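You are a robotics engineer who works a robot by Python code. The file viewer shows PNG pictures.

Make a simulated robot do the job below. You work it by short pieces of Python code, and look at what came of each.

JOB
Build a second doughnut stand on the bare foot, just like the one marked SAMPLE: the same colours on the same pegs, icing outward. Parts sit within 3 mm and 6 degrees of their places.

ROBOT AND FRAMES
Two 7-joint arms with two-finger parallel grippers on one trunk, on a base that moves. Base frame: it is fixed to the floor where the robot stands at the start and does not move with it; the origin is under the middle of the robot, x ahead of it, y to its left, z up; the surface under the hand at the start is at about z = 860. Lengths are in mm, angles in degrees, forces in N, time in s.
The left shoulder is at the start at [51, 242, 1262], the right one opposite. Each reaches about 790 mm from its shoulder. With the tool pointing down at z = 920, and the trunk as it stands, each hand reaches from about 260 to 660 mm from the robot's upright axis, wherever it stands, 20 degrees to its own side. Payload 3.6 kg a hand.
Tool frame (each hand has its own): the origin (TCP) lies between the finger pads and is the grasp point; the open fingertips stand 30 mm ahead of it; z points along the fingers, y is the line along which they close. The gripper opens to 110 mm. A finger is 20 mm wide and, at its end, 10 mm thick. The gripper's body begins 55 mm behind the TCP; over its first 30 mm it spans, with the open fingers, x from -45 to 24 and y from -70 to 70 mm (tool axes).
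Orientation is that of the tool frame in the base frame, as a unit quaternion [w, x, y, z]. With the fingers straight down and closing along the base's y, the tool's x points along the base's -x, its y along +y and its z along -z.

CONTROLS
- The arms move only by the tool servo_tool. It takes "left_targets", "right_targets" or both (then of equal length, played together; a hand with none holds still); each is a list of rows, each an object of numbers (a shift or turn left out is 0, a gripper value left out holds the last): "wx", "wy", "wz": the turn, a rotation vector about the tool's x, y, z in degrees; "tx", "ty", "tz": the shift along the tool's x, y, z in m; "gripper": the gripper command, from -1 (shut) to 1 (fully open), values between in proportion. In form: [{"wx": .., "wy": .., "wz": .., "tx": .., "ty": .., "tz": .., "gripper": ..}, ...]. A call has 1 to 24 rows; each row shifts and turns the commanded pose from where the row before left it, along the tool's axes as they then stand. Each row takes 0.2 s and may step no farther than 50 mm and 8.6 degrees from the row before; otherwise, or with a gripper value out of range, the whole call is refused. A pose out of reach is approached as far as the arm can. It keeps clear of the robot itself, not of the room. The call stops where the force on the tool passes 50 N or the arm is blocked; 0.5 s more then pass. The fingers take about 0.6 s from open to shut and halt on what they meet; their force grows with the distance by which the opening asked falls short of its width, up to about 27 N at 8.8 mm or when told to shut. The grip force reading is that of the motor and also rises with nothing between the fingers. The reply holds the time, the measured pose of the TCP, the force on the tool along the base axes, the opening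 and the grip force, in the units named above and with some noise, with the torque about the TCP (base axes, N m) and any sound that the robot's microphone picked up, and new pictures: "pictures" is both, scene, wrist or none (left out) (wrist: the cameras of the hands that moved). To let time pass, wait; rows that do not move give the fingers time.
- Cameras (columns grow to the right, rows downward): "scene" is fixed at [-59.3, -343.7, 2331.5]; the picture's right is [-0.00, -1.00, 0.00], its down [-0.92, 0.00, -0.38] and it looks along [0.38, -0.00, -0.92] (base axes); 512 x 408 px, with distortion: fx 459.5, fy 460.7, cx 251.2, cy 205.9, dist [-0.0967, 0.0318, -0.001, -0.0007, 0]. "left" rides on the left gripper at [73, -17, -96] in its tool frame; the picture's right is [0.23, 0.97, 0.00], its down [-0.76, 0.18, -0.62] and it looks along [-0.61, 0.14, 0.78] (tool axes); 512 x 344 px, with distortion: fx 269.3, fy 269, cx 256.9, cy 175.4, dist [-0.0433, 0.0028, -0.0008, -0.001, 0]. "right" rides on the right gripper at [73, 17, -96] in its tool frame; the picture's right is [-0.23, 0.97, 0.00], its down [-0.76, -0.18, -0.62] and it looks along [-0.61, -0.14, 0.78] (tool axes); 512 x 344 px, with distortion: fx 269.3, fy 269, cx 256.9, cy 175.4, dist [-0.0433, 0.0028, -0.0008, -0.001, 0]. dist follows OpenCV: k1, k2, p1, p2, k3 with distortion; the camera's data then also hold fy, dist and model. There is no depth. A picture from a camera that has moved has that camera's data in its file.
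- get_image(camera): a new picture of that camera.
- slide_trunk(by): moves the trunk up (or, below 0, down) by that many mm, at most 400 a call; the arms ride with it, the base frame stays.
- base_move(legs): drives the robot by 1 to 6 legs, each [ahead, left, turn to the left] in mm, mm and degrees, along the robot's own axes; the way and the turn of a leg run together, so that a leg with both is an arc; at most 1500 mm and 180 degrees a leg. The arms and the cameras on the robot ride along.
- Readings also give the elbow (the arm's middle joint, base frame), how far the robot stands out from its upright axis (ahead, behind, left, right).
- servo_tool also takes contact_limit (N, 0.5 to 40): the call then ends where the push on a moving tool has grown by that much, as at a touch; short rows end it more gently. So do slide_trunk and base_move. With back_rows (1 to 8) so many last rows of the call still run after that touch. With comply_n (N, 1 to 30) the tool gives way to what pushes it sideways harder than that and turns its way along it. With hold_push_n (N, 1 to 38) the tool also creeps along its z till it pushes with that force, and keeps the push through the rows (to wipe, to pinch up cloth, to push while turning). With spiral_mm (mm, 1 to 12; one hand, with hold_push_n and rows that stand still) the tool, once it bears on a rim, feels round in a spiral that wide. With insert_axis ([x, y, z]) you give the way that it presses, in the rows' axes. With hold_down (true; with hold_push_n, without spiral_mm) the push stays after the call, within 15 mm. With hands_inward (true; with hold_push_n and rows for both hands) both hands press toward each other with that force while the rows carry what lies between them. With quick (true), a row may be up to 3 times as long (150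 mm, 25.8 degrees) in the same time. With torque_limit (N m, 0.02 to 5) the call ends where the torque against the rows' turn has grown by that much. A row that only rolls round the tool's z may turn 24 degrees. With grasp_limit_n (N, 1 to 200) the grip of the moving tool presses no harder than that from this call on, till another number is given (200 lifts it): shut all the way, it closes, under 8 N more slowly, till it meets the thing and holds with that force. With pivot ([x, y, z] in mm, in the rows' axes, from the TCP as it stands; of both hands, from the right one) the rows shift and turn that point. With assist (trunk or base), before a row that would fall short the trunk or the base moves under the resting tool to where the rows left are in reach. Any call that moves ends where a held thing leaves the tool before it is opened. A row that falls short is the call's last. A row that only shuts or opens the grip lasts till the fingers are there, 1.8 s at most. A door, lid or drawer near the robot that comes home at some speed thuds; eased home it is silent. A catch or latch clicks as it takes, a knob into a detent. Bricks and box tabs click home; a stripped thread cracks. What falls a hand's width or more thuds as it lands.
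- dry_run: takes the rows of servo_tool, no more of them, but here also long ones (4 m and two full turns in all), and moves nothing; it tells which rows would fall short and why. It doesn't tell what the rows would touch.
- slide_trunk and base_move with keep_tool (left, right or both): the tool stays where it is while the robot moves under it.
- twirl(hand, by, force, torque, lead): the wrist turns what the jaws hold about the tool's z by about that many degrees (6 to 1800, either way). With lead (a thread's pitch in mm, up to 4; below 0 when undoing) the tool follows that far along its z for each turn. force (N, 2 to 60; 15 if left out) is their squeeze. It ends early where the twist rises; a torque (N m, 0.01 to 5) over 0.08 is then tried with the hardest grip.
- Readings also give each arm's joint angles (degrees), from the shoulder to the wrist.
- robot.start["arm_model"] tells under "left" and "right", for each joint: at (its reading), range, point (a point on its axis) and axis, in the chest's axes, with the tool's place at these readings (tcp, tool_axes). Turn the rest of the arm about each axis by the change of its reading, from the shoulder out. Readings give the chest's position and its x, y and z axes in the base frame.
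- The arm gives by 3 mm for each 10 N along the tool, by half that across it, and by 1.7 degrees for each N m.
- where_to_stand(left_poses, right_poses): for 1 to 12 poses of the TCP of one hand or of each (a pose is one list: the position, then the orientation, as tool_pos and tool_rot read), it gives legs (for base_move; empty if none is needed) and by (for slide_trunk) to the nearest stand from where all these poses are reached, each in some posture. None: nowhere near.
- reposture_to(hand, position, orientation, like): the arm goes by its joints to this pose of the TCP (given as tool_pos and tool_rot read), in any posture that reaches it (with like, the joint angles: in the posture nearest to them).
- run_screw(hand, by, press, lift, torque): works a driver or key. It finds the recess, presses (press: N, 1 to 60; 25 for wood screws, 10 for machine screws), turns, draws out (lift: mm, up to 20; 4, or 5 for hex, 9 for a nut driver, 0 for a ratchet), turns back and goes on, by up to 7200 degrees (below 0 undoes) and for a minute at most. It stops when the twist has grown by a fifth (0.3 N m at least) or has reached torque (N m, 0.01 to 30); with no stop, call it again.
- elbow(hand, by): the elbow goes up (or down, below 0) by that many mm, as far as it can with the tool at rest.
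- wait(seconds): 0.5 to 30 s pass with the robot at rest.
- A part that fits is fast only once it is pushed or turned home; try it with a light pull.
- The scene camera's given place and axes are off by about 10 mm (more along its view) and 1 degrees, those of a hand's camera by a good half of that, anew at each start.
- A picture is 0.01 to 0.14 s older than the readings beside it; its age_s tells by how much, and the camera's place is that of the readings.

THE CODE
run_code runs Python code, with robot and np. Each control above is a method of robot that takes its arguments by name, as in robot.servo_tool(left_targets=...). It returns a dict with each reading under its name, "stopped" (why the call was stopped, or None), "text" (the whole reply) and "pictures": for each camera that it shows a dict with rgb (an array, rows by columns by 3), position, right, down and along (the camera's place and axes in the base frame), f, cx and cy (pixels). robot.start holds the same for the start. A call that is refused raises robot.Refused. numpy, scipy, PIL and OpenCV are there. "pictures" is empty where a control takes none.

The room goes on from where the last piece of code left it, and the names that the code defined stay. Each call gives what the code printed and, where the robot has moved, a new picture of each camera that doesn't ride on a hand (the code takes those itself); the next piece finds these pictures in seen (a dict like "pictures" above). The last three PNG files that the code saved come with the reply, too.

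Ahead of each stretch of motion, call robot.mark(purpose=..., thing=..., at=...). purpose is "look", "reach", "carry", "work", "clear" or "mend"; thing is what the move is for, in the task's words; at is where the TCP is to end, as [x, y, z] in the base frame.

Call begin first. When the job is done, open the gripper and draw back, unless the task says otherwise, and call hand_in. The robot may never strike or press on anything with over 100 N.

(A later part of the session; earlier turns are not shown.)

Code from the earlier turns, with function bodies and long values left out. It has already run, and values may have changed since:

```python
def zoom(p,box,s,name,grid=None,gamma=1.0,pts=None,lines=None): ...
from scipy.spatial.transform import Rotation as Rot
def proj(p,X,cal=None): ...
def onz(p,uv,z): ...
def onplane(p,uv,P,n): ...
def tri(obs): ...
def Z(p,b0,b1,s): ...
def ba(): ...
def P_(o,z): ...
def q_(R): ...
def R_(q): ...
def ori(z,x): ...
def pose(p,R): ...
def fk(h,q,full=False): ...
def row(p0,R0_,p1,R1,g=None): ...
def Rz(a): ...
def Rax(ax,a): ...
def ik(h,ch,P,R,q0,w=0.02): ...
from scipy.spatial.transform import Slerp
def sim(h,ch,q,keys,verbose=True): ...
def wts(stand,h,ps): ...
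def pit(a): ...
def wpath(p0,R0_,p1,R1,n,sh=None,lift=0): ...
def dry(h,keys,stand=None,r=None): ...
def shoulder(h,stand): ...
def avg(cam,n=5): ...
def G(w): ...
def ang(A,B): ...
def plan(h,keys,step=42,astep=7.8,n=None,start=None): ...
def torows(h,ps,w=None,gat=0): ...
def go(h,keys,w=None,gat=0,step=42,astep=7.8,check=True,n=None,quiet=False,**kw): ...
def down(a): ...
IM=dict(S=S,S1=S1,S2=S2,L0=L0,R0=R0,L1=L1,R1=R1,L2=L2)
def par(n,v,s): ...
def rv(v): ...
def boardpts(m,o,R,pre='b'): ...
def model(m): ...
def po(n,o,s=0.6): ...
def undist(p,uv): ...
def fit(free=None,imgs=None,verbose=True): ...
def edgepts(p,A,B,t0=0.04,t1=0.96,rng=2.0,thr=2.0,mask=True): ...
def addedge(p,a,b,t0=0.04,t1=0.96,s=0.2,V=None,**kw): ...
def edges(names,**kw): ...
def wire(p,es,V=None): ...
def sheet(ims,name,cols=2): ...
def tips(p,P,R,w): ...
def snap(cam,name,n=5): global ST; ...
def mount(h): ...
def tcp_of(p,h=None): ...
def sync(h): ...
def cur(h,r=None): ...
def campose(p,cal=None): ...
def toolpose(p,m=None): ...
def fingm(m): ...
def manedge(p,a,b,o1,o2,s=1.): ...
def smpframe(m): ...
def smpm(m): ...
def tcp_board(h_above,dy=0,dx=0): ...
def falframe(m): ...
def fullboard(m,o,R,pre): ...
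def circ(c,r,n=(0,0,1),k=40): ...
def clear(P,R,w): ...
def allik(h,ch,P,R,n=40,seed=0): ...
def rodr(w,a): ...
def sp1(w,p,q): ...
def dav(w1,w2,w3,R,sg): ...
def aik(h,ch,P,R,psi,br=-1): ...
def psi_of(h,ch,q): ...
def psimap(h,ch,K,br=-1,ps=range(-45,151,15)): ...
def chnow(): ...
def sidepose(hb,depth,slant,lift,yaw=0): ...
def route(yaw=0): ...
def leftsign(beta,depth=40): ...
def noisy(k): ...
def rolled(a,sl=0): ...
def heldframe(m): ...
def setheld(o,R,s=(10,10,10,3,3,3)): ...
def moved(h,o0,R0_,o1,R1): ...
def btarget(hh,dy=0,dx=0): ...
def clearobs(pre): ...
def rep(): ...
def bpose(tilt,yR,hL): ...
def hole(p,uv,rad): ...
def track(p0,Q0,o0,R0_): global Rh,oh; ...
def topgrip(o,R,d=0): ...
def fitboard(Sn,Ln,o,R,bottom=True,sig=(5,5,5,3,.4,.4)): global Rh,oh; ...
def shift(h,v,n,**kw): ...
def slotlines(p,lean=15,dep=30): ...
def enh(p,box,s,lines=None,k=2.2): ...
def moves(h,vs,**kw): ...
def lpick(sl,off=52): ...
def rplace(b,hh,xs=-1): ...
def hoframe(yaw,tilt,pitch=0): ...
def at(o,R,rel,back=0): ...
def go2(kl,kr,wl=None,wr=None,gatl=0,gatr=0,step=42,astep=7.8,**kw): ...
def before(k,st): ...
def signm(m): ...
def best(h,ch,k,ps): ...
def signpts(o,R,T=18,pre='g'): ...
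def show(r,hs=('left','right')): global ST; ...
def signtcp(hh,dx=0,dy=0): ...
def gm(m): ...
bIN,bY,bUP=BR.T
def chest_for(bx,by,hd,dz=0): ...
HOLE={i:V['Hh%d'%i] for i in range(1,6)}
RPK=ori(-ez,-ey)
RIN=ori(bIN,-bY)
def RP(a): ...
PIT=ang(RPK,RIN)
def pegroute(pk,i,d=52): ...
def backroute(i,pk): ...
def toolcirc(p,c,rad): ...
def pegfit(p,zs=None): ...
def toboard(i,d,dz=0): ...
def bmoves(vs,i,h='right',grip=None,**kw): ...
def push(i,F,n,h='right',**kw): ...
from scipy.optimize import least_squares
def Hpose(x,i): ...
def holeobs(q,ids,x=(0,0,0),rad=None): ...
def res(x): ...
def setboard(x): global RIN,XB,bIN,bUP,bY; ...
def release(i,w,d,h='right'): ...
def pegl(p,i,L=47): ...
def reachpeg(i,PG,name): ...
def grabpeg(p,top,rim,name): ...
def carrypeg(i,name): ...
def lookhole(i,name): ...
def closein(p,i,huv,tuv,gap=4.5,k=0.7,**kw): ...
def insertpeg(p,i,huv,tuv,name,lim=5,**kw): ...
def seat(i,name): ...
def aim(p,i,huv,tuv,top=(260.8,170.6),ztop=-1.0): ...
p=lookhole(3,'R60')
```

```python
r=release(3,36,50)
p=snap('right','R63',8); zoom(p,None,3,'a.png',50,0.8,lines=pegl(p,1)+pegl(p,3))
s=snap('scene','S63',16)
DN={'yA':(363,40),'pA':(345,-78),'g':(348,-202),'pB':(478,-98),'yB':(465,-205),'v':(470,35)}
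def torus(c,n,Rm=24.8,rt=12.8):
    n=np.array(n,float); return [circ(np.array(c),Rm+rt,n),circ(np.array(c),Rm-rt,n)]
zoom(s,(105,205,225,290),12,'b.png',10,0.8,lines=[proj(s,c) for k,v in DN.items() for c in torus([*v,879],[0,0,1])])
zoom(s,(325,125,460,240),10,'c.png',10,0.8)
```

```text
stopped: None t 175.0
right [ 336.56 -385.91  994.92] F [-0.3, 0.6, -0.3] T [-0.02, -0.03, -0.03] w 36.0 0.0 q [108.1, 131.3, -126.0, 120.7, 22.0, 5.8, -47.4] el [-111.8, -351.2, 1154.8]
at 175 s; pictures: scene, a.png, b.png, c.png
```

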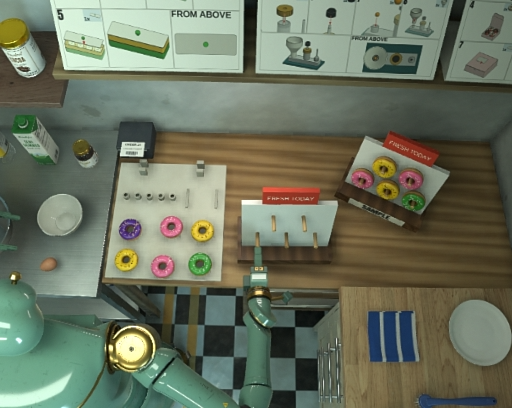

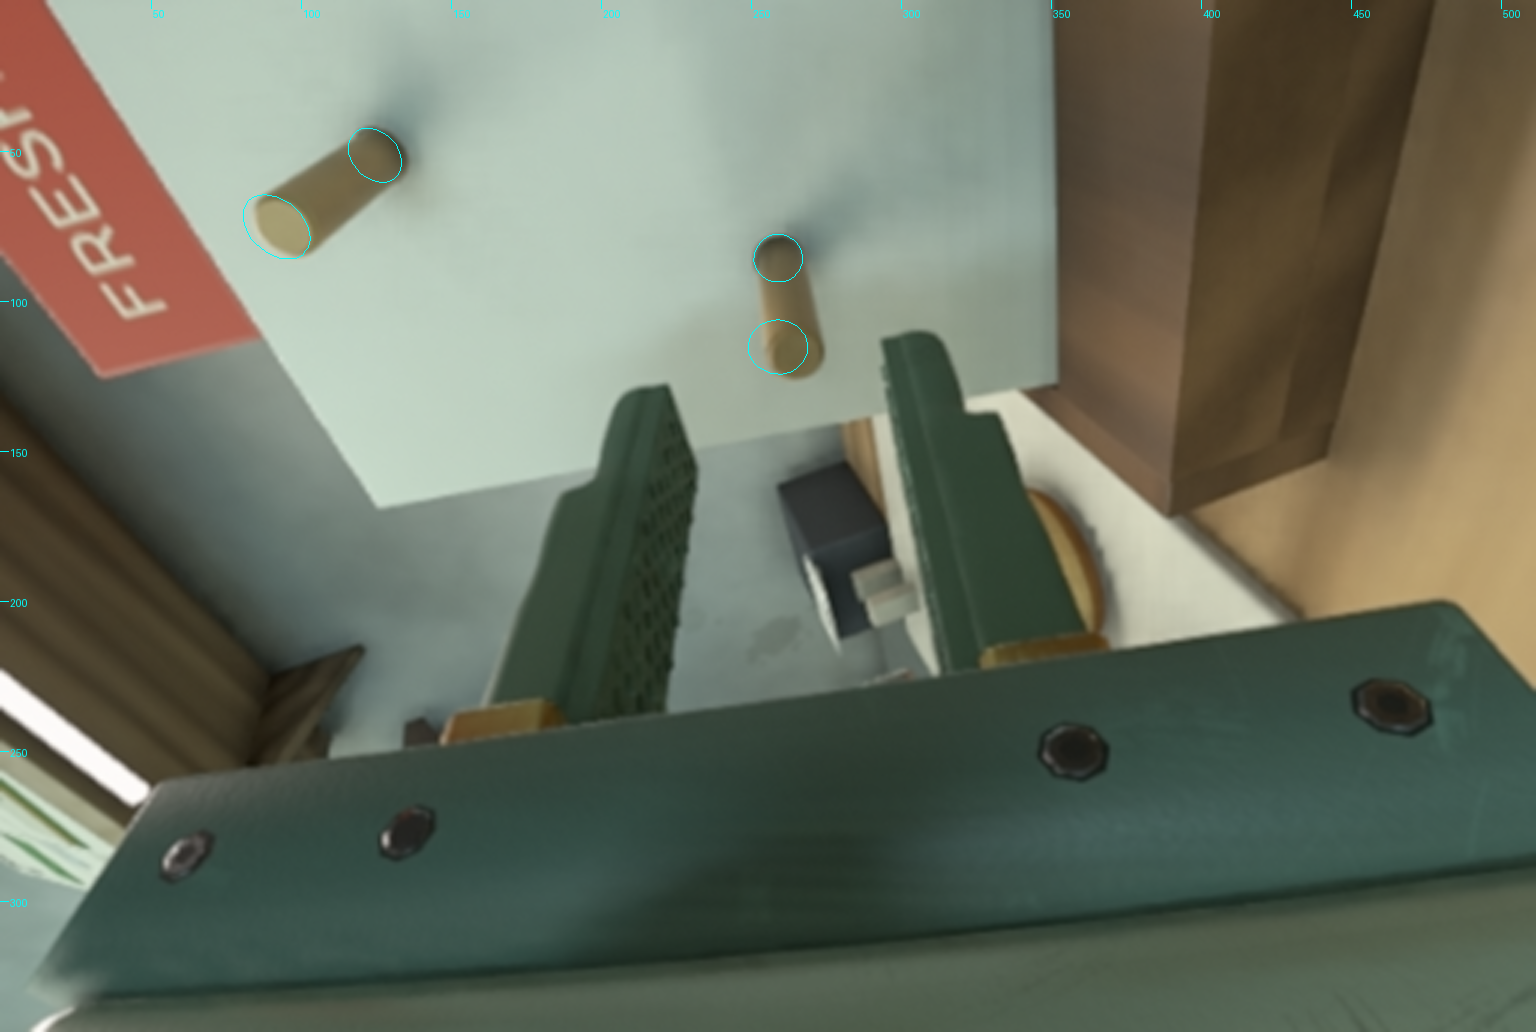

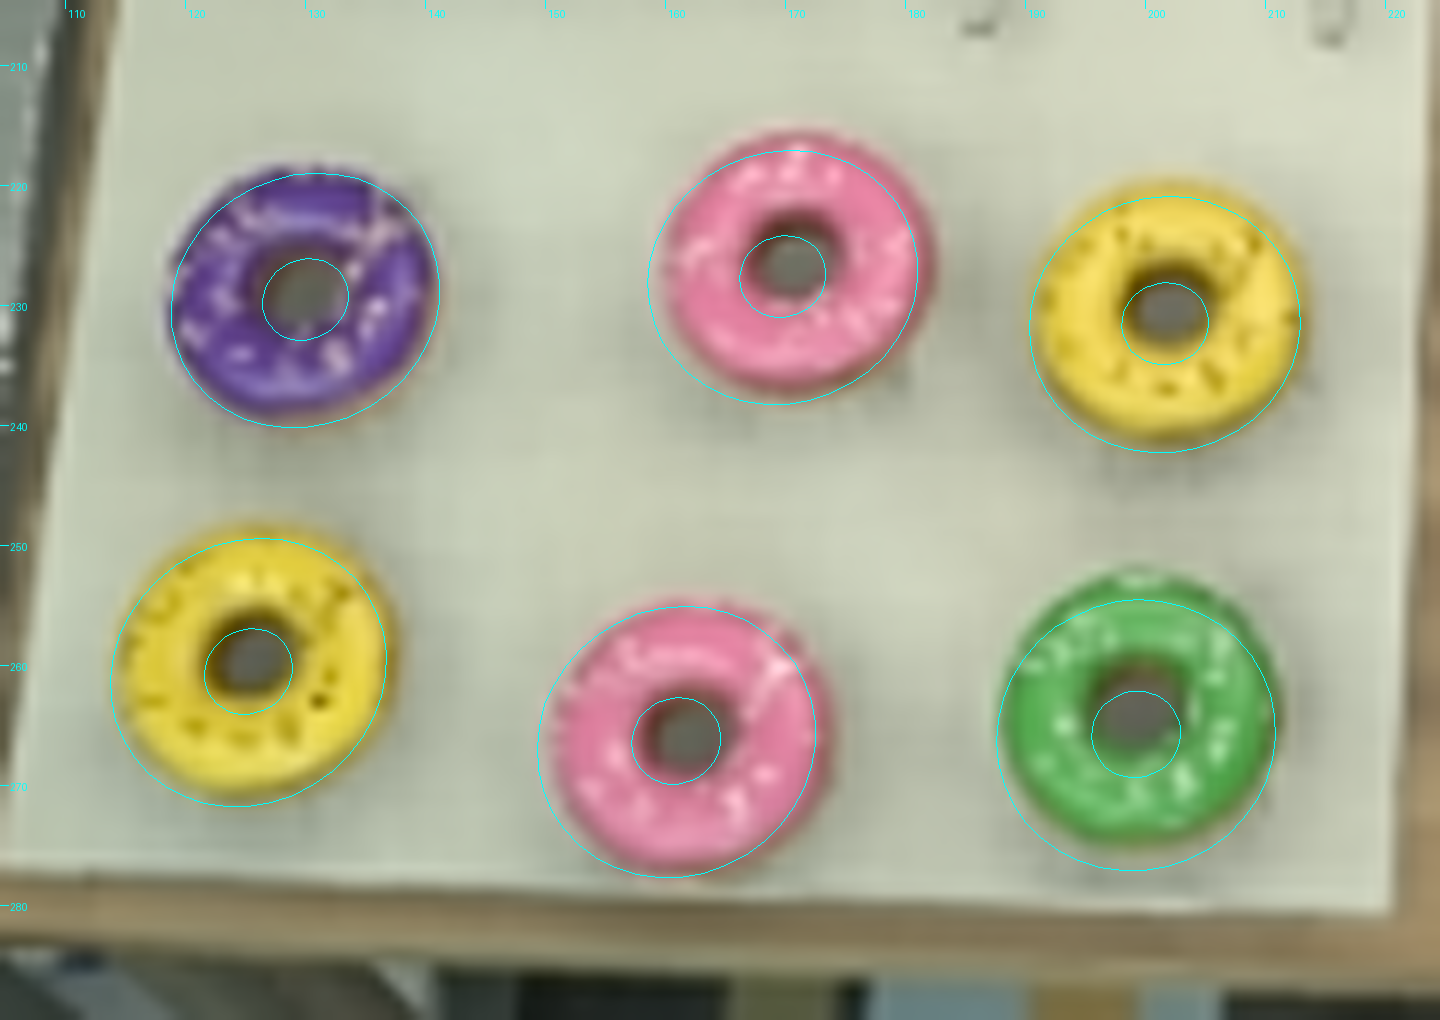

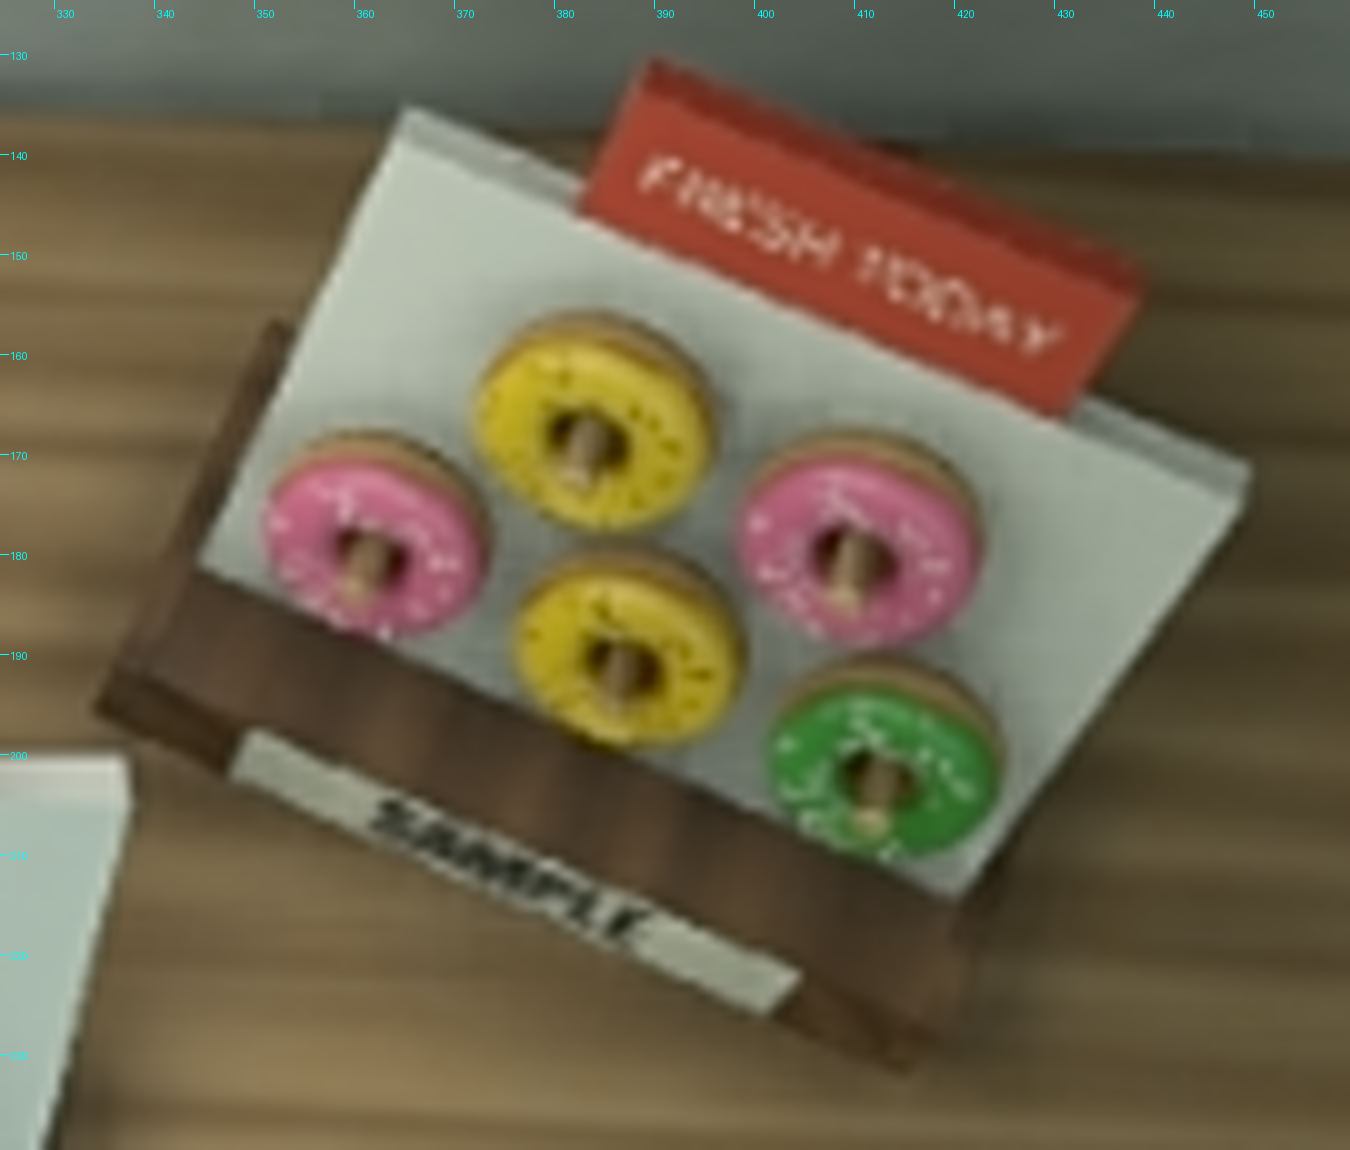

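```python
z=Z(s,105,205,12)
DN={k:P_(z(*v),880) for k,v in dict(yA=(257,661),pA=(692,737),g=(1141,708),pB=(799,263),yB=(1171,312),v=(305,293)).items()}
print(DN); print([j['range'] for j in robot.start['arm_model']['right']['joints']] if 'joints' in robot.start['arm_model']['right'] else robot.start['arm_model']['right'])
HC=-1.8*bUP
ONMAT=set(DN); HUNG=set()
def boxp(lo,hi,n=(3,3,4)): return np.array(np.meshgrid(*[np.linspace(a,b,k) for a,b,k in zip(lo,hi,n)])).reshape(3,-1).T
def toolpts(w,held):
    o={}
    o['fing']=np.vstack([boxp((-10,w/2,0),(10,w/2+11,30),(3,2,5))*[1,sg,1] for sg in (1,-1)]+[boxp((-10,w/2,-55),(10,w/2+18,8),(3,2,6))*[1,sg,1] for sg in (1,-1)])
    o['body']=boxp((-45,-70,-130),(24,70,-55),(5,8,4)); o['cam']=boxp((50,-8,-125),(100,42,-75),(4,4,4))
    if held: o['dn']=np.vstack([circ([0,0,19+13*np.sin(a)],25+13*np.cos(a),k=24) for a in np.linspace(0,2*np.pi,9)[:-1]])
    return o
def sdbox(X,lo,hi):
    c=(np.array(lo)+hi)/2; q=np.abs(X-c)-(np.array(hi)-lo)/2; return np.linalg.norm(np.maximum(q,0),axis=1)+np.minimum(q.max(1),0)
def sdtor(X,c,n):
    d=X-c; h=d@n; rr=np.linalg.norm(d-np.outer(h,n),axis=1); return np.hypot(rr-25,h)-13.3
def sdcap(X,a,b,r):
    t=np.clip((X-a)@(b-a)/((b-a)@(b-a)),0,1); return np.linalg.norm(X-a-np.outer(t,b-a),axis=1)-r
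def obst(X):
    B=np.array([bIN,bY,bUP]); Y=(X-HOLE[4]-HC)@B.T
    o={'board':sdbox(Y,(0,-143,-80),(20,143,150)),'sign':sdbox(Y,(-3,-82,150),(23,82,205)),'foot':sdbox(X,(361,-630,800),(518,-322,904)),'mat':X[:,2]-866}
    for i in HOLE:
        o['peg%d'%i]=sdcap(X,HOLE[i]+HC,HOLE[i]+HC-44*bIN-3.5*bUP,6.5)
        if i in HUNG: o['d%d'%i]=sdtor(X,HOLE[i]+HC-13.5*bIN-7.5*bUP,bIN)
    for k in ONMAT: o[k]=sdtor(X,np.r_[DN[k][:2],879.3],np.array([0,0,1.]))
    return o
def clear(keys,w,held=None,start=None,w0=None,thr=30):
    ps=plan('right',keys,start=start); a=[start or cur('right')]+ps; best={}
    for k in range(len(ps)):
        for t in (0.33,0.66,1):
            P=a[k][0]*(1-t)+a[k+1][0]*t; R=Slerp([0,1],Rot.from_matrix([a[k][1],a[k+1][1]]))(t).as_matrix()
            for nm,X in toolpts(w,held).items():
                for on,d in obst(P+X@R.T).items():
                    if on==held: continue
                    if d.min()<best.get((nm,on),(thr,))[0]: best[(nm,on)]=(round(float(d.min()),1),k)
    print(len(ps),'rows',sorted(best.items(),key=lambda e:e[1])); return ps
def DP(k,z=898.5): return np.r_[DN[k][:2],z]
def pre(i,d=94,dv=-5): return HOLE[i]+HC-d*bIN+dv*bUP
k1=[([322,-320,1005],RP(45)),([335,-240,985],RP(10)),(DP('g',945),RPK)]
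ps=clear(k1,98)
k2=[(DP('g',945),RPK),([325,-265,990],RP(8)),([305,-390,1005],RP(42)),(pre(5,118)+bY*40,RP(PIT-5)),(pre(5),RIN)]
ps=clear(k2,75,'g',(DP('g'),RPK))
dry('right',[('a',)+tuple(k) for k in k1]+[('g',DP('g'),RPK)]+[('b',)+tuple(k) for k in k2]+[('in',pre(5,32),RIN)])
```

```text
{'yA': array([365.66,  37.69, 880.  ]), 'pA': array([345.83, -82.37, 880.  ]), 'g': array([ 355.02, -203.11,  880.  ]), 'pB': array([ 481.66, -102.39,  880.  ]), 'yB': array([ 468.1 , -206.62,  880.  ]), 'v': array([471.53,  35.03, 880.  ])}
{'at': [92.12, 76.66, -61.07, 127.73, 163.1, -143.89, 110.84], 'range': [[-66.0, 170.0], [-23.0, 147.0], [-147.0, 147.0], [2.0, 144.0], [-164.0, 164.0], [-164.0, 164.0], [-172.0, 172.0]], 'point': [[19.5, -173.5, 0.3], [19.5, -241.5, 0.3], [41.0, -332.6, 1.1], [115.7, -539.2, 18.0], [183.6, -488.4, 64.5], [285.0, -340.5, 143.2], [289.8, -340.5, 88.4]], 'axis': [[0.0, -1.0, 0.0002], [0.0374, -0.0002, -0.9993], [0.2306, -0.973, 0.0088], [-0.503, -0.1115, 0.8571], [0.5177, 0.7552, 0.402], [0.8499, 0.3075, -0.4279], [0.087, -0.0002, -0.9962]], 'slides': [False, False, False, False, False, False, False], 'tcp': [301.5, -340.6, -46.1], 'tool_axes': [[-0.9962, 0.0005, -0.087], [0.0006, 1.0, -0.0002], [0.087, -0.0002, -0.9962]]}
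11 rows [(('fing', 'foot'), (29.7, 0)), (('fing', 'g'), (29.7, 10))]
13 rows [(('dn', 'mat'), (9.5, 0)), (('fing', 'mat'), (11.5, 0)), (('dn', 'peg5'), (19.6, 12)), (('fing', 'yB'), (25.1, 0))]
at 175 s; pictures: scene
```

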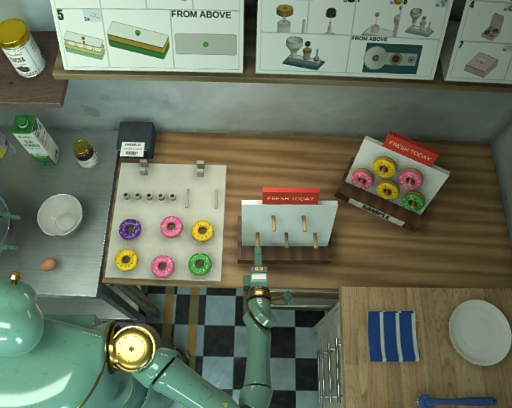

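```python
print(dry('right',[('a',)+tuple(k) for k in k1]+[('g',DP('g'),RPK)]+[('b',)+tuple(k) for k in k2]+[('in',pre(5,32),RIN)]))
print(robot.dry_run(right_targets=torows('right',plan('right',k1))))
```

```text
every row is in reach
{'stopped': None, 'text': 'every row is in reach', 'every row is in reach': '', 'pictures': {}}
at 175 s; pictures: scene
```

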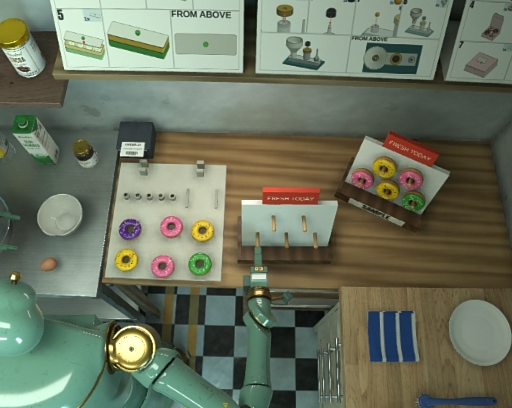

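```python
def torl(p,c,n):
    n=np.array(n,float); return [proj(p,circ(np.array(c)+n*13.3*np.sin(a),25+13*np.cos(a),n)) for a in np.radians([0,30,-30])]
def torsil(p,c,n,Rm=25,rt=13):
    # silhouette curves of a torus as seen from the camera
    n=np.array(n,float); C=np.array(p['position']); ring=circ(c,Rm,n,k=73); out=[[],[]]
    for q in ring:
        e=(q-c)/Rm; v=C-q; a,b=v@e,v@n; L=np.hypot(a,b); ph=np.arctan2(b,a); dl=np.arccos(min(1,rt/L))
        for j,sg in enumerate((1,-1)): t=ph+sg*dl; out[j].append(q+rt*(np.cos(t)*e+np.sin(t)*n))
    return [proj(p,np.array(o)) for o in out]
THING='green doughnut'
robot.mark(purpose='reach',thing=THING,at=[float(v) for v in DP('g')])
keys=[([322,-320,1005],RP(45)),([338,-236,980],RP(10)),(DP('g',940)+[-1,-1,0],RPK),(DP('g',914),RPK)]
clear(keys,98)
r=go('right',keys,w=98,gat=2)
p=snap('right','R64',8); zoom(p,(130,20,400,250),5,'a.png',20,0.8,lines=torsil(p,DP('g',879.3),[0,0,1]))
```

```text
11 rows [(('fing', 'g'), (11.2, 10)), (('fing', 'yB'), (15.2, 10)), (('fing', 'mat'), (18.0, 10)), (('fing', 'foot'), (29.9, 0))]
stopped: None t 177.5
right [ 353.11 -201.47  914.24] F [-0.9, 0.0, 0.6] T [0.02, -0.02, -0.03] w 98.2 0.1 q [44.2, 77.5, -52.8, 125.0, 104.2, -100.4, -10.9] el [138.9, -392.7, 1145.9]
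  rows 11 miss [-1.91  1.64  0.24] 0.38 []
at 178 s; pictures: scene, a.png
```

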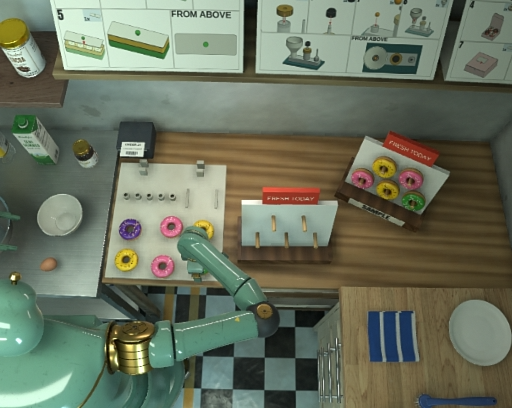

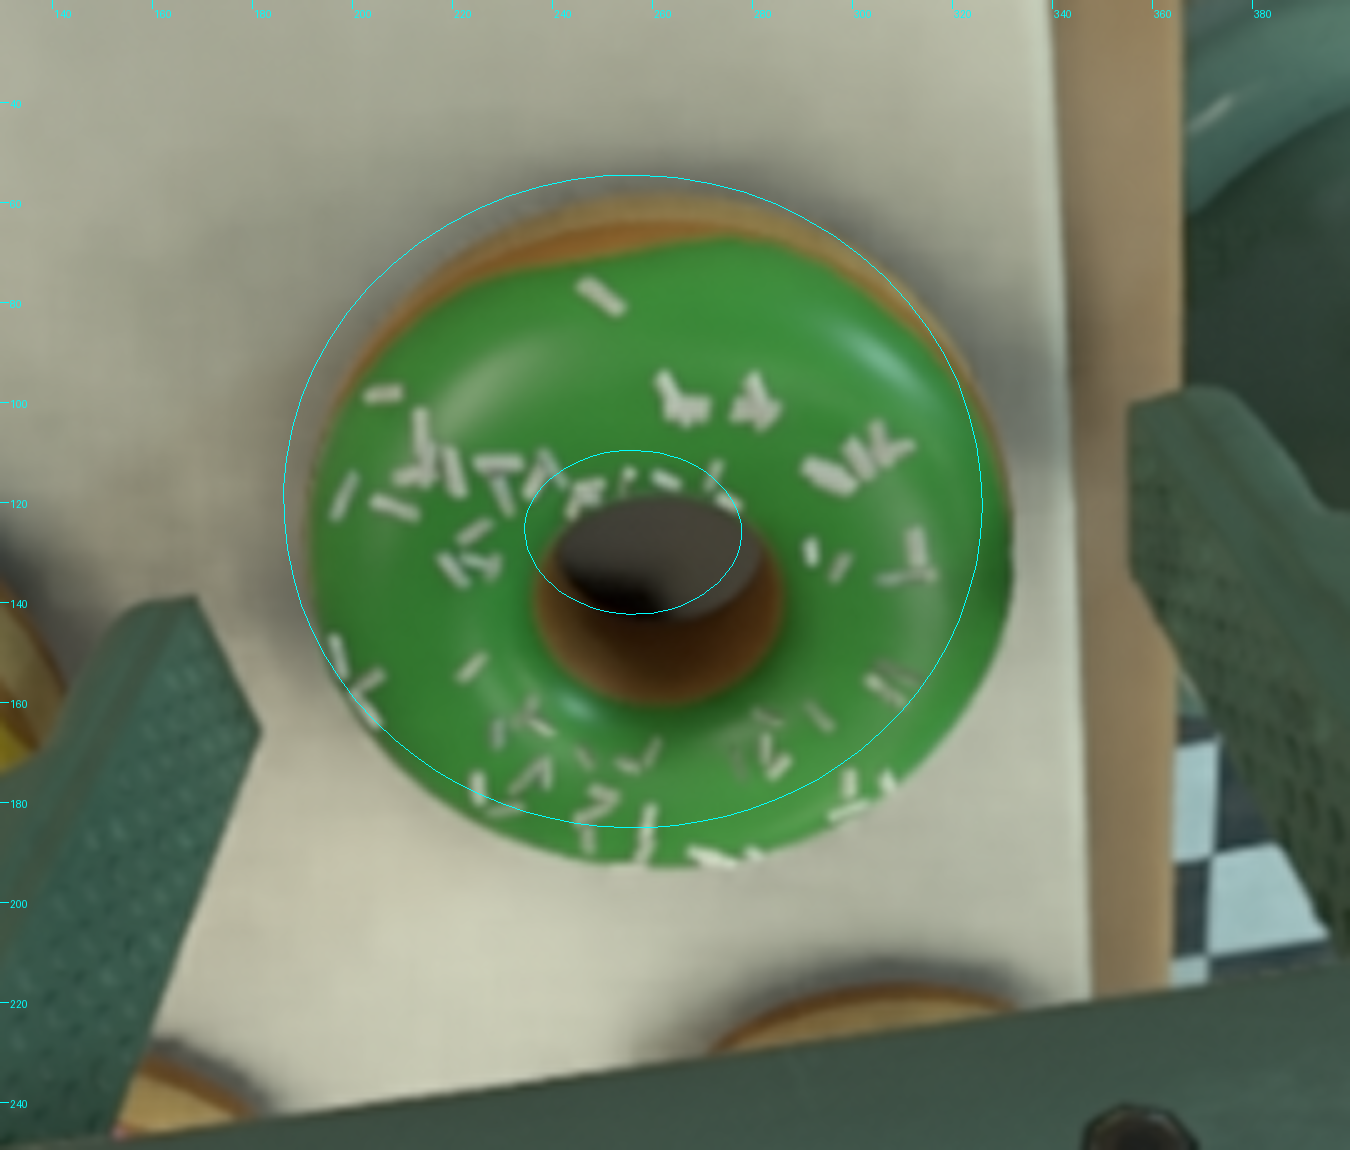

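```python
def pdist(pt,L):
    a=L[:-1]; b=L[1:]; d=b-a; t=np.clip(((pt-a)*d).sum(1)/np.maximum((d*d).sum(1),1e-9),0,1); e=pt-a-d*t[:,None]; k=np.argmin((e*e).sum(1)); 
    return np.sign(d[k,0]*e[k,1]-d[k,1]*e[k,0])*np.linalg.norm(e[k])
def unz(pts,x0=130,y0=20,s=5): return [np.array([(x+.5)/s-.5+x0,(y+.5)/s-.5+y0]) for x,y in pts]
def silres(p,c,n,outer,inner,Rm,rt):
    A,B_=torsil(p,np.array(c),n,Rm,rt)
    if np.ptp(A[:,0])<np.ptp(B_[:,0]): A,B_=B_,A
    return [pdist(u,A) for u in outer]+[pdist(u,B_) for u in inner]
outer=unz([(660,194),(480,240),(370,345),(308,540),(340,680),(450,812),(660,868),(850,818),(975,690),(1014,550),(970,380),(850,248)]); inner=unz([(555,553),(660,494),(765,555),(670,619)])
f=least_squares(lambda x:silres(p,[x[0],x[1],866+x[3]],[0,0,1],outer,inner,x[2],x[3]),[352,-200,25,14],diff_step=1e-4); print(f.x,f.fun)
P,R=toolpose(p); print(P,R.T@(np.array([f.x[0],f.x[1],866+f.x[3]])-P),np.degrees(Rot.from_matrix(RPK.T@R).as_rotvec()))
zoom(p,(130,20,400,250),5,'a.png',20,0.8,lines=torsil(p,np.array([f.x[0],f.x[1],866+f.x[3]]),[0,0,1],*f.x[2:]),pts=proj(p,P+np.array([[10,49,30],[-10,49,30],[10,-49,30],[-10,-49,30]])@R.T))
q=IM['R56']; zoom(q,(370,165,450,225),12,'b.png',10,0.8,lines=torsil(q,DP('yB',866+f.x[3]),[0,0,1],*f.x[2:]))
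```

```text
[ 353.07 -199.2    25.21   14.14] [ 0.89  0.72 -1.05 -1.37 -0.36  1.71  1.09  1.07  0.16 -0.68 -1.65  0.1   1.17 -0.09  1.5  -2.63]
[ 353.01 -200.65  914.27] [-1.34 -0.11 34.13] [-0.16 -0.17  0.35]
at 178 s; pictures: a.png, b.png
```

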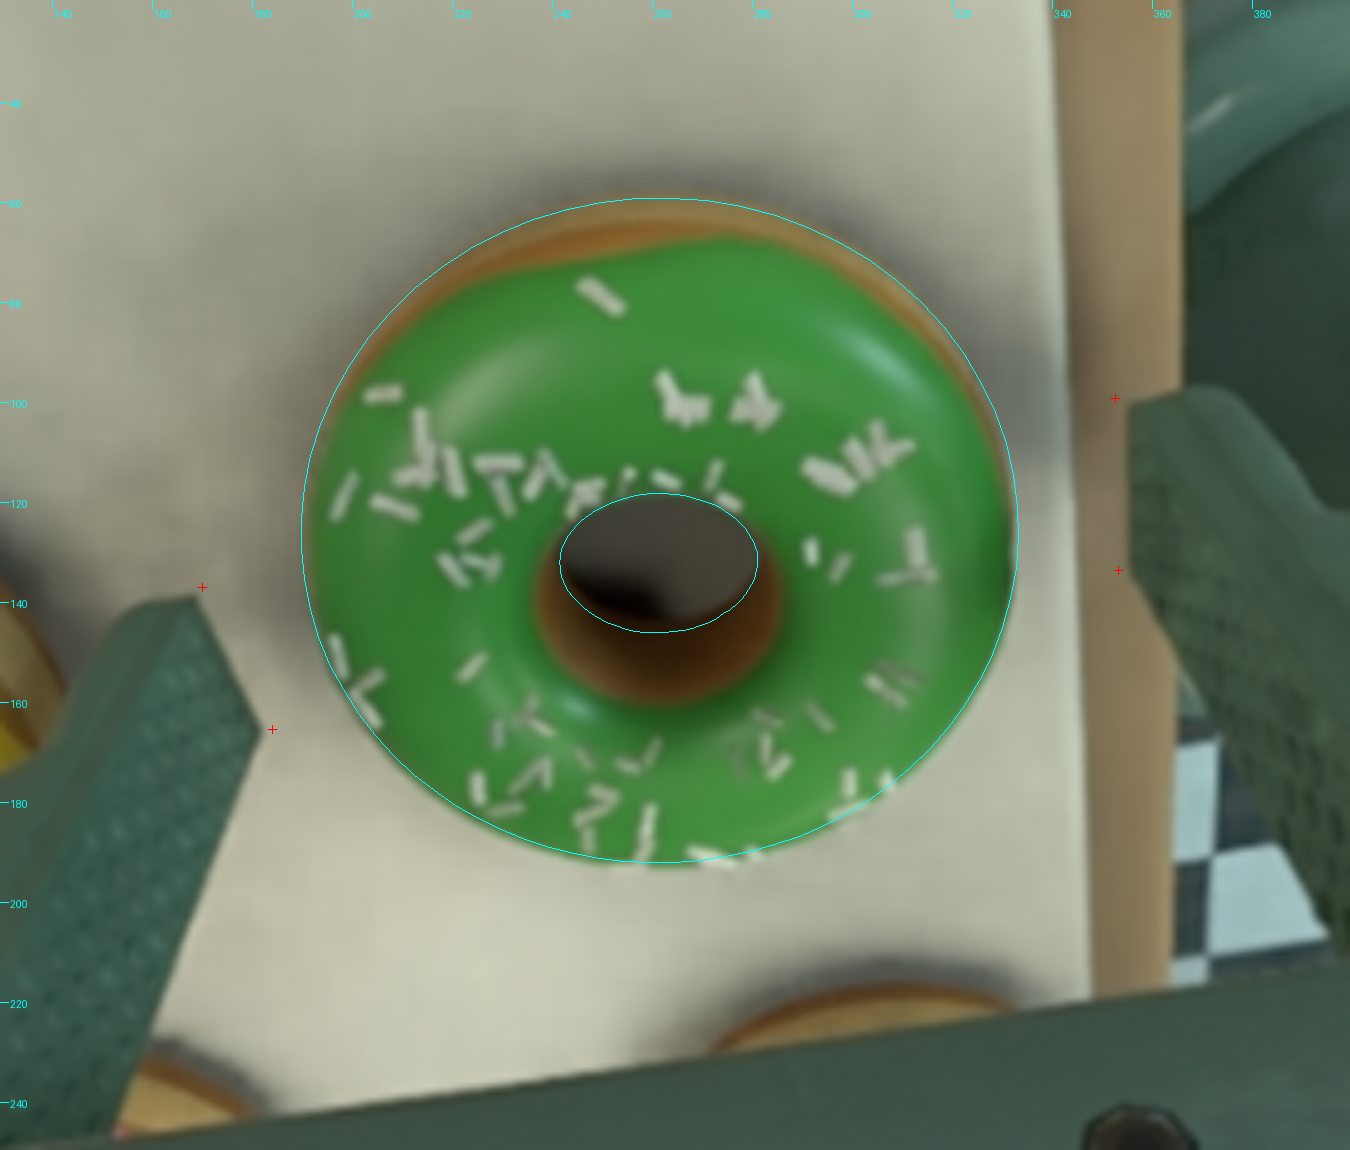

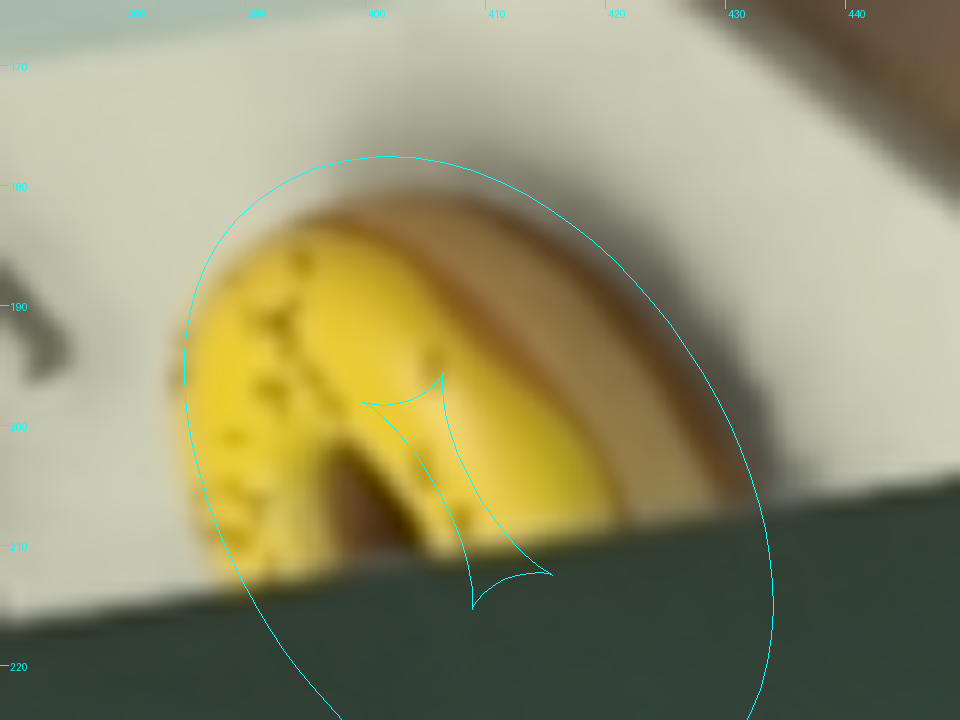

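```python
DD=[25,13,16]
def torsil(p,c,n,Rm=None,rt=None,ht=None):
    Rm=Rm or DD[0]; rt=rt or DD[1]; ht=ht or DD[2]
    n=np.array(n,float); n=n/np.linalg.norm(n); c=np.array(c,float); C=np.array(p['position']); ring=circ(c,Rm,n,k=73); out=[[],[]]; k=ht/rt
    for q in ring:
        e=(q-c)/Rm; v=C-q; a,b=v@e,v@n/k; L=np.hypot(a,b); ph=np.arctan2(b,a); dl=np.arccos(min(1,rt/L))
        for j,sg in enumerate((1,-1)): t=ph+sg*dl; out[j].append(q+rt*np.cos(t)*e+ht*np.sin(t)*n)
    return [proj(p,np.array(o)) for o in out]
def silres(p,c,n,outer,inner,*a):
    A,B_=torsil(p,np.array(c),n,*a)
    if np.ptp(A[:,0])<np.ptp(B_[:,0]): A,B_=B_,A
    return [pdist(u,A) for u in outer]+[pdist(u,B_) for u in inner]
f=least_squares(lambda x:silres(p,[x[0],x[1],866+x[4]],[0,0,1],outer,inner,*x[2:]),[352,-200,25,13,16],diff_step=1e-4); print(f.x,f.fun)
c=np.array([f.x[0],f.x[1],866+f.x[4]]); print(R.T@(c-P))
zoom(p,(130,20,400,250),5,'a.png',20,0.8,lines=torsil(p,c,[0,0,1],*f.x[2:]))
q=IM['R56']; zoom(q,(370,165,450,225),12,'b.png',10,0.8,lines=torsil(q,DP('yB',866+f.x[4])+[-2,2,0],[0,0,1],*f.x[2:]))
```

```text
[ 352.34 -202.14   24.3    12.97   17.97] [ 0.27  0.58 -0.2  -0.2  -0.13  0.68 -0.68 -0.19  0.11  0.27 -0.73  0.1  -0.11 -0.4   0.39  0.17]
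[ 1.6   0.54 30.3 ]
at 178 s; pictures: a.png, b.png
```

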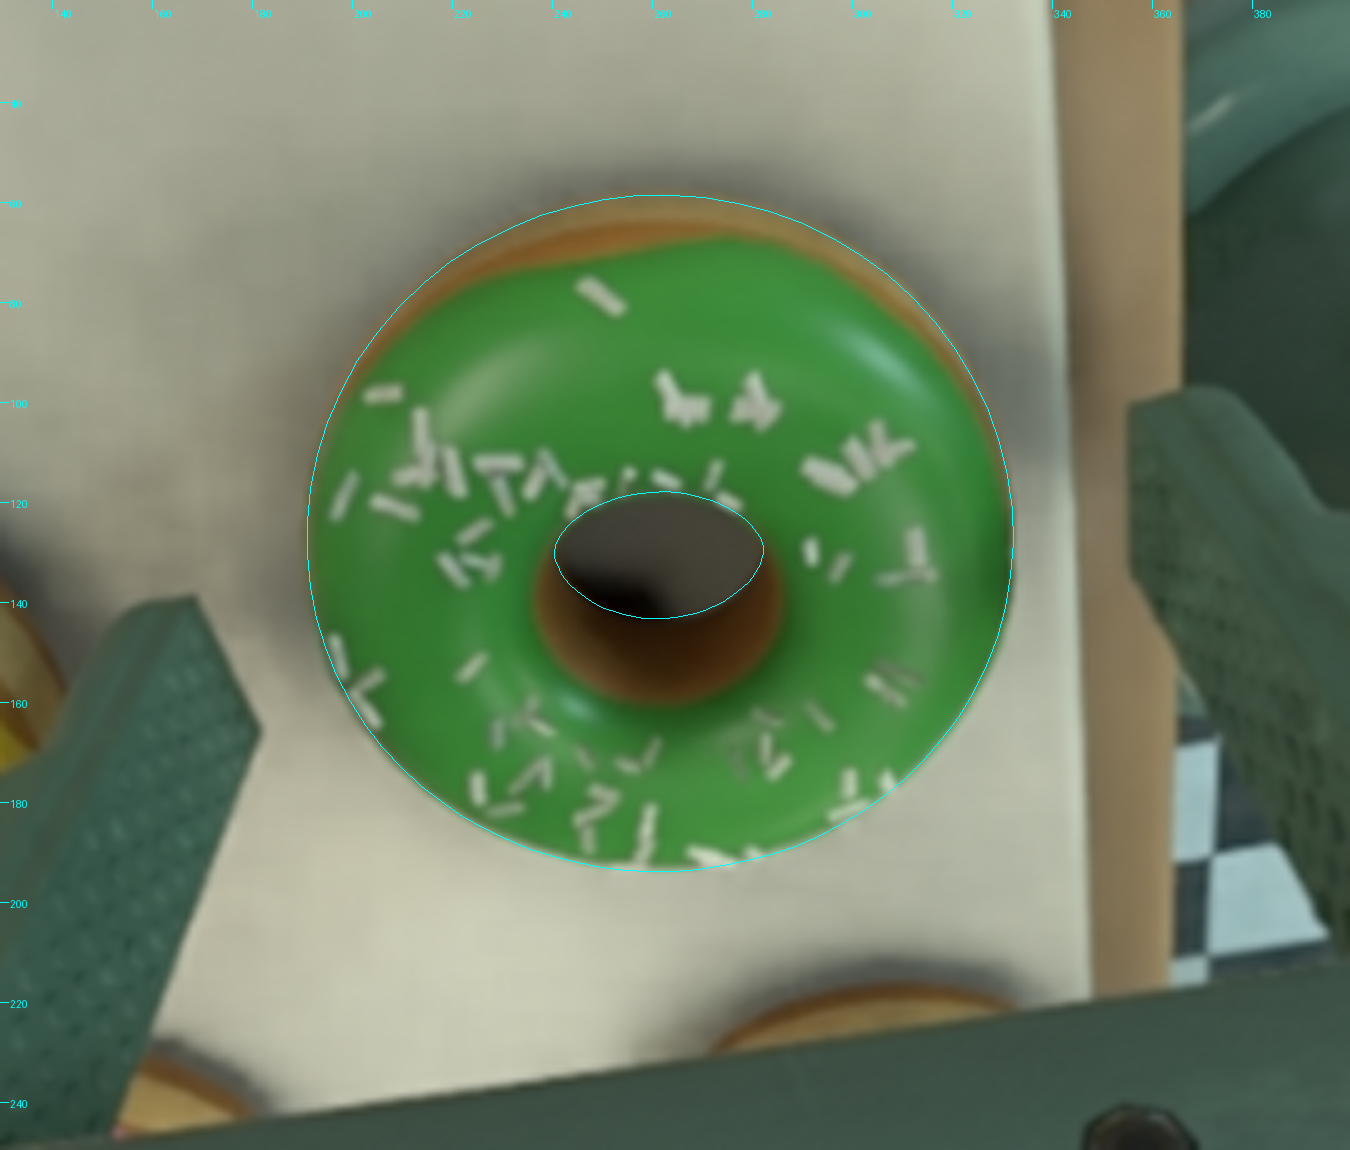

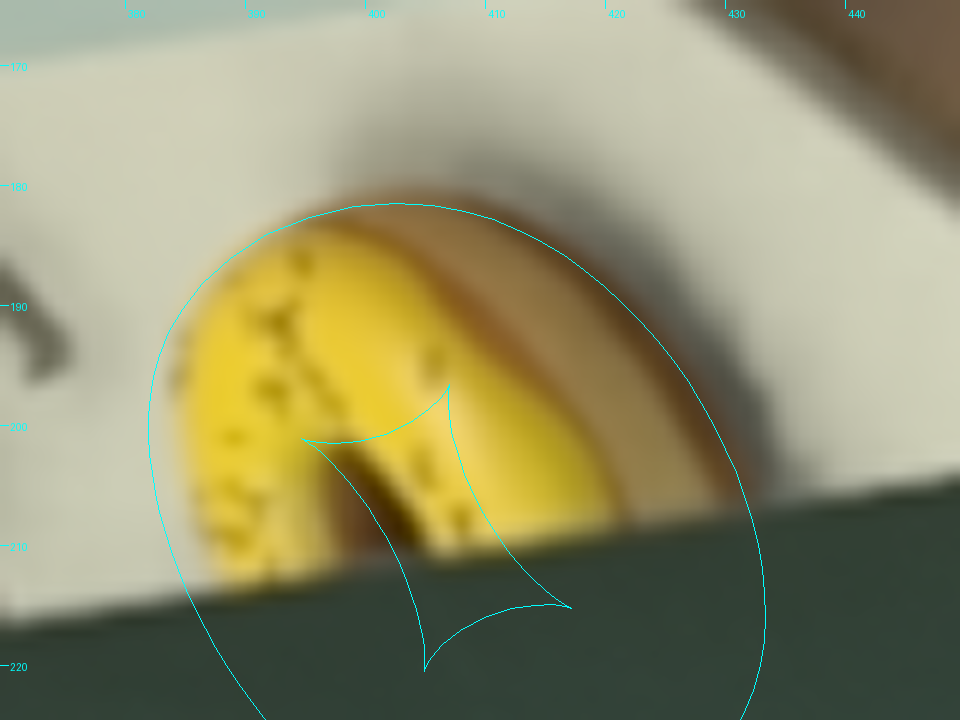

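```python
DD=[24.7,13.2,18.0]; ZC=882.0
def grabdn(p,off,name,zt=899.5,F=10):
    P,R=toolpose(p); dz=P[2]-zt
    r=robot.servo_tool(right_targets=[dict(tx=off[0]/1000,ty=off[1]/1000,tz=float(dz*0.6/1000),gripper=G(90)),dict(tz=float(dz*0.4/1000)),dict(gripper=-1)],grasp_limit_n=F); show(r,('right',))
    q=snap('right',name,8); P,R=toolpose(q); print('tool',P)
    zoom(q,(130,20,400,250),5,'a.png',20,0.8,lines=torsil(q,P+R[:,2]*(P[2]-ZC),[0,0,1]))
    return q
q=grabdn(p,(0.0,0.3),'R65')
```

```text
stopped: None t 180.0
right [ 355.76 -201.92  899.24] F [-0.4, -0.3, 1.0] T [0.0, 0.01, -0.03] w 75.6 8.3 q [42.6, 76.6, -53.5, 123.8, 101.0, -98.2, -12.1] el [139.6, -389.4, 1137.9]
tool [ 355.91 -201.55  898.27]
at 180 s; pictures: scene, a.png
```

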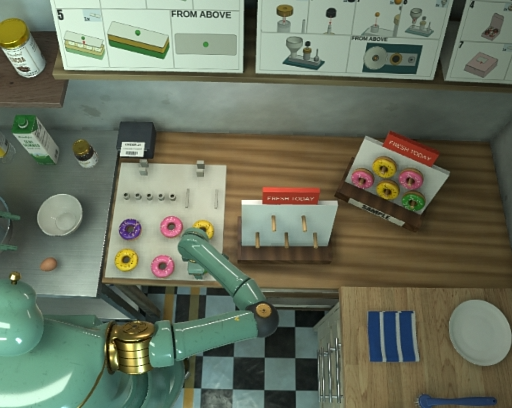

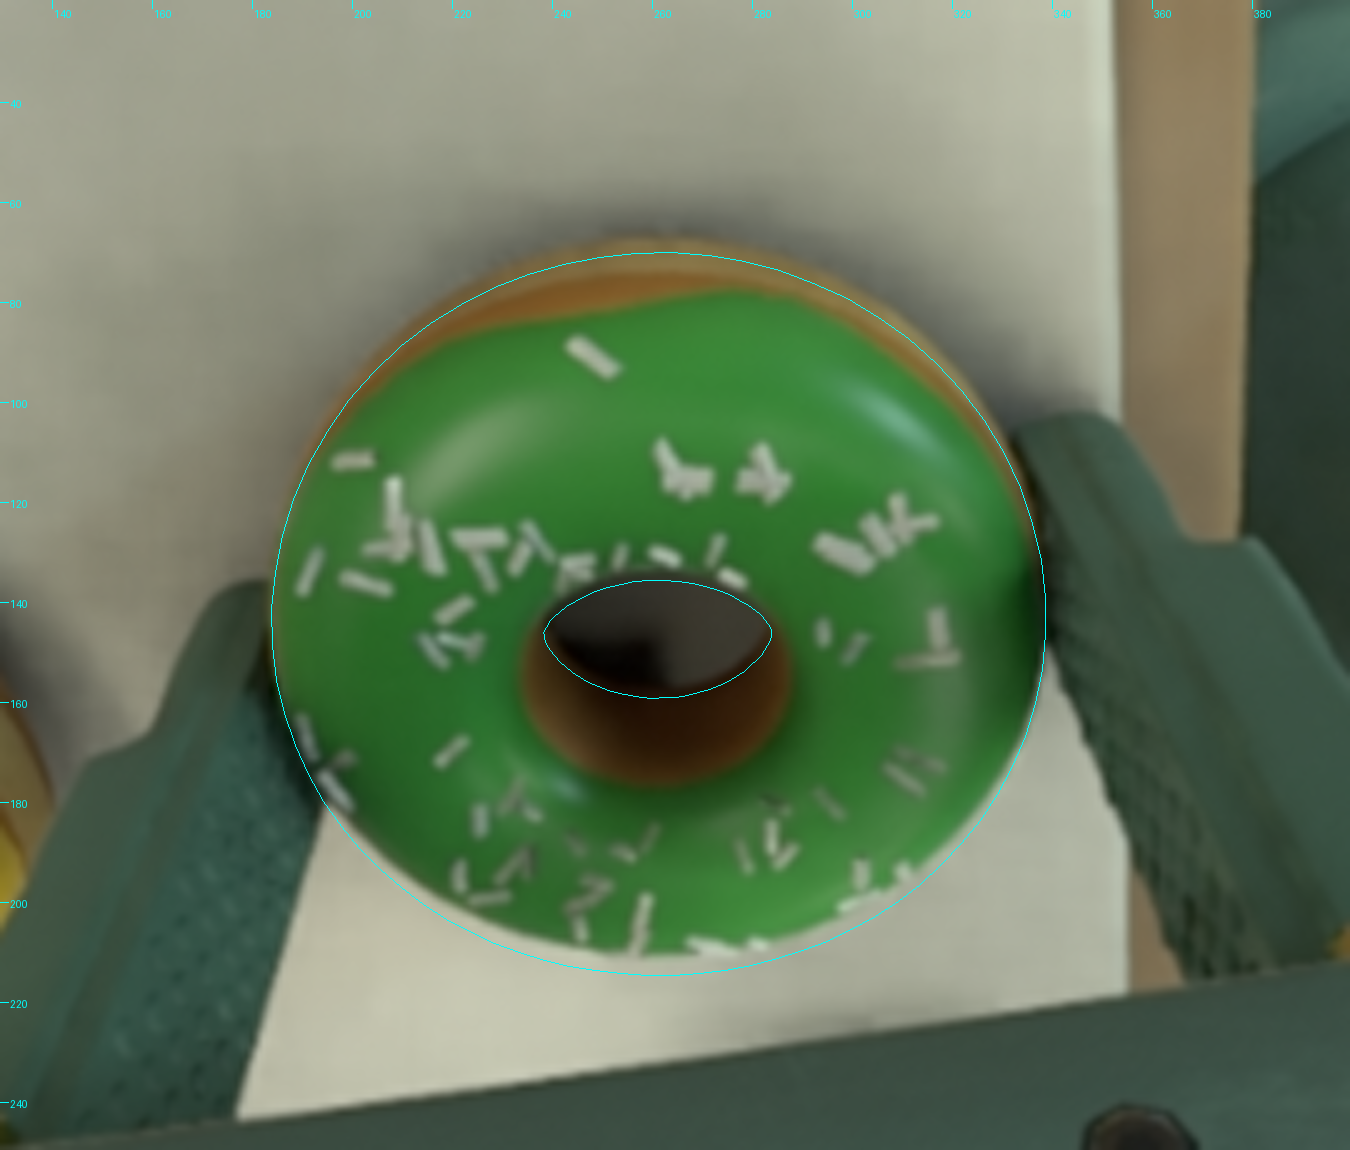

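```python
def boardl(p):
    O=HOLE[4]+HC; L=[]
    for i in HOLE: L+=[proj(p,circ(HOLE[i]+HC,6.3,bIN)),proj(p,circ(HOLE[i]+HC-47.5*bIN-3.7*bUP,5,bIN))]
    return [l for l in L if np.all(np.abs(l)<900)]
def lookdn(i,name):
    p=snap('right',name,12); P,R=toolpose(p); print('at',np.array([bIN,bY,bUP])@(P-HOLE[i]-HC),'ang',np.degrees(Rot.from_matrix(RIN.T@R).as_rotvec()))
    zoom(p,(0,0,512,290),3,'a.png',50,0.8,lines=boardl(p)+torsil(p,P+R@DOFF,R[:,2])); return p
DOFF=np.array([1.3,0,16.8])
robot.mark(purpose='carry',thing=THING,at=[float(v) for v in pre(5,33)])
P,R=cur('right')
keys=[(P+[0,0,46],RPK),([325,-265,990],RP(8)),([305,-390,1005],RP(42)),(pre(5,120)+bY*40,RP(PIT-5)),(pre(5,96,-4)+bY*1.3,RIN)]
clear(keys,76,'g'); ONMAT.discard('g')
r=go('right',keys,step=36,astep=7)
p=lookdn(5,'R66')
```

```text
13 rows [(('dn', 'mat'), (10.2, 0)), (('fing', 'mat'), (12.1, 0)), (('dn', 'peg5'), (21.3, 12)), (('fing', 'yB'), (24.6, 0))]
stopped: None t 183.6
right [ 340.39 -568.3   987.42] F [-0.3, -1.0, 0.6] T [-0.03, 0.01, -0.02] w 75.6 8.1 q [147.9, 129.7, -124.0, 74.8, 140.4, -54.1, -149.2] el [-32.7, -353.7, 1058.1]
  rows 15 miss [ 3.03 -3.29 -2.85] 0.38 []
at [-92.58  -1.09  -7.1 ] ang [-0.19 -0.31 -0.13]
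at 184 s; pictures: scene, a.png
```

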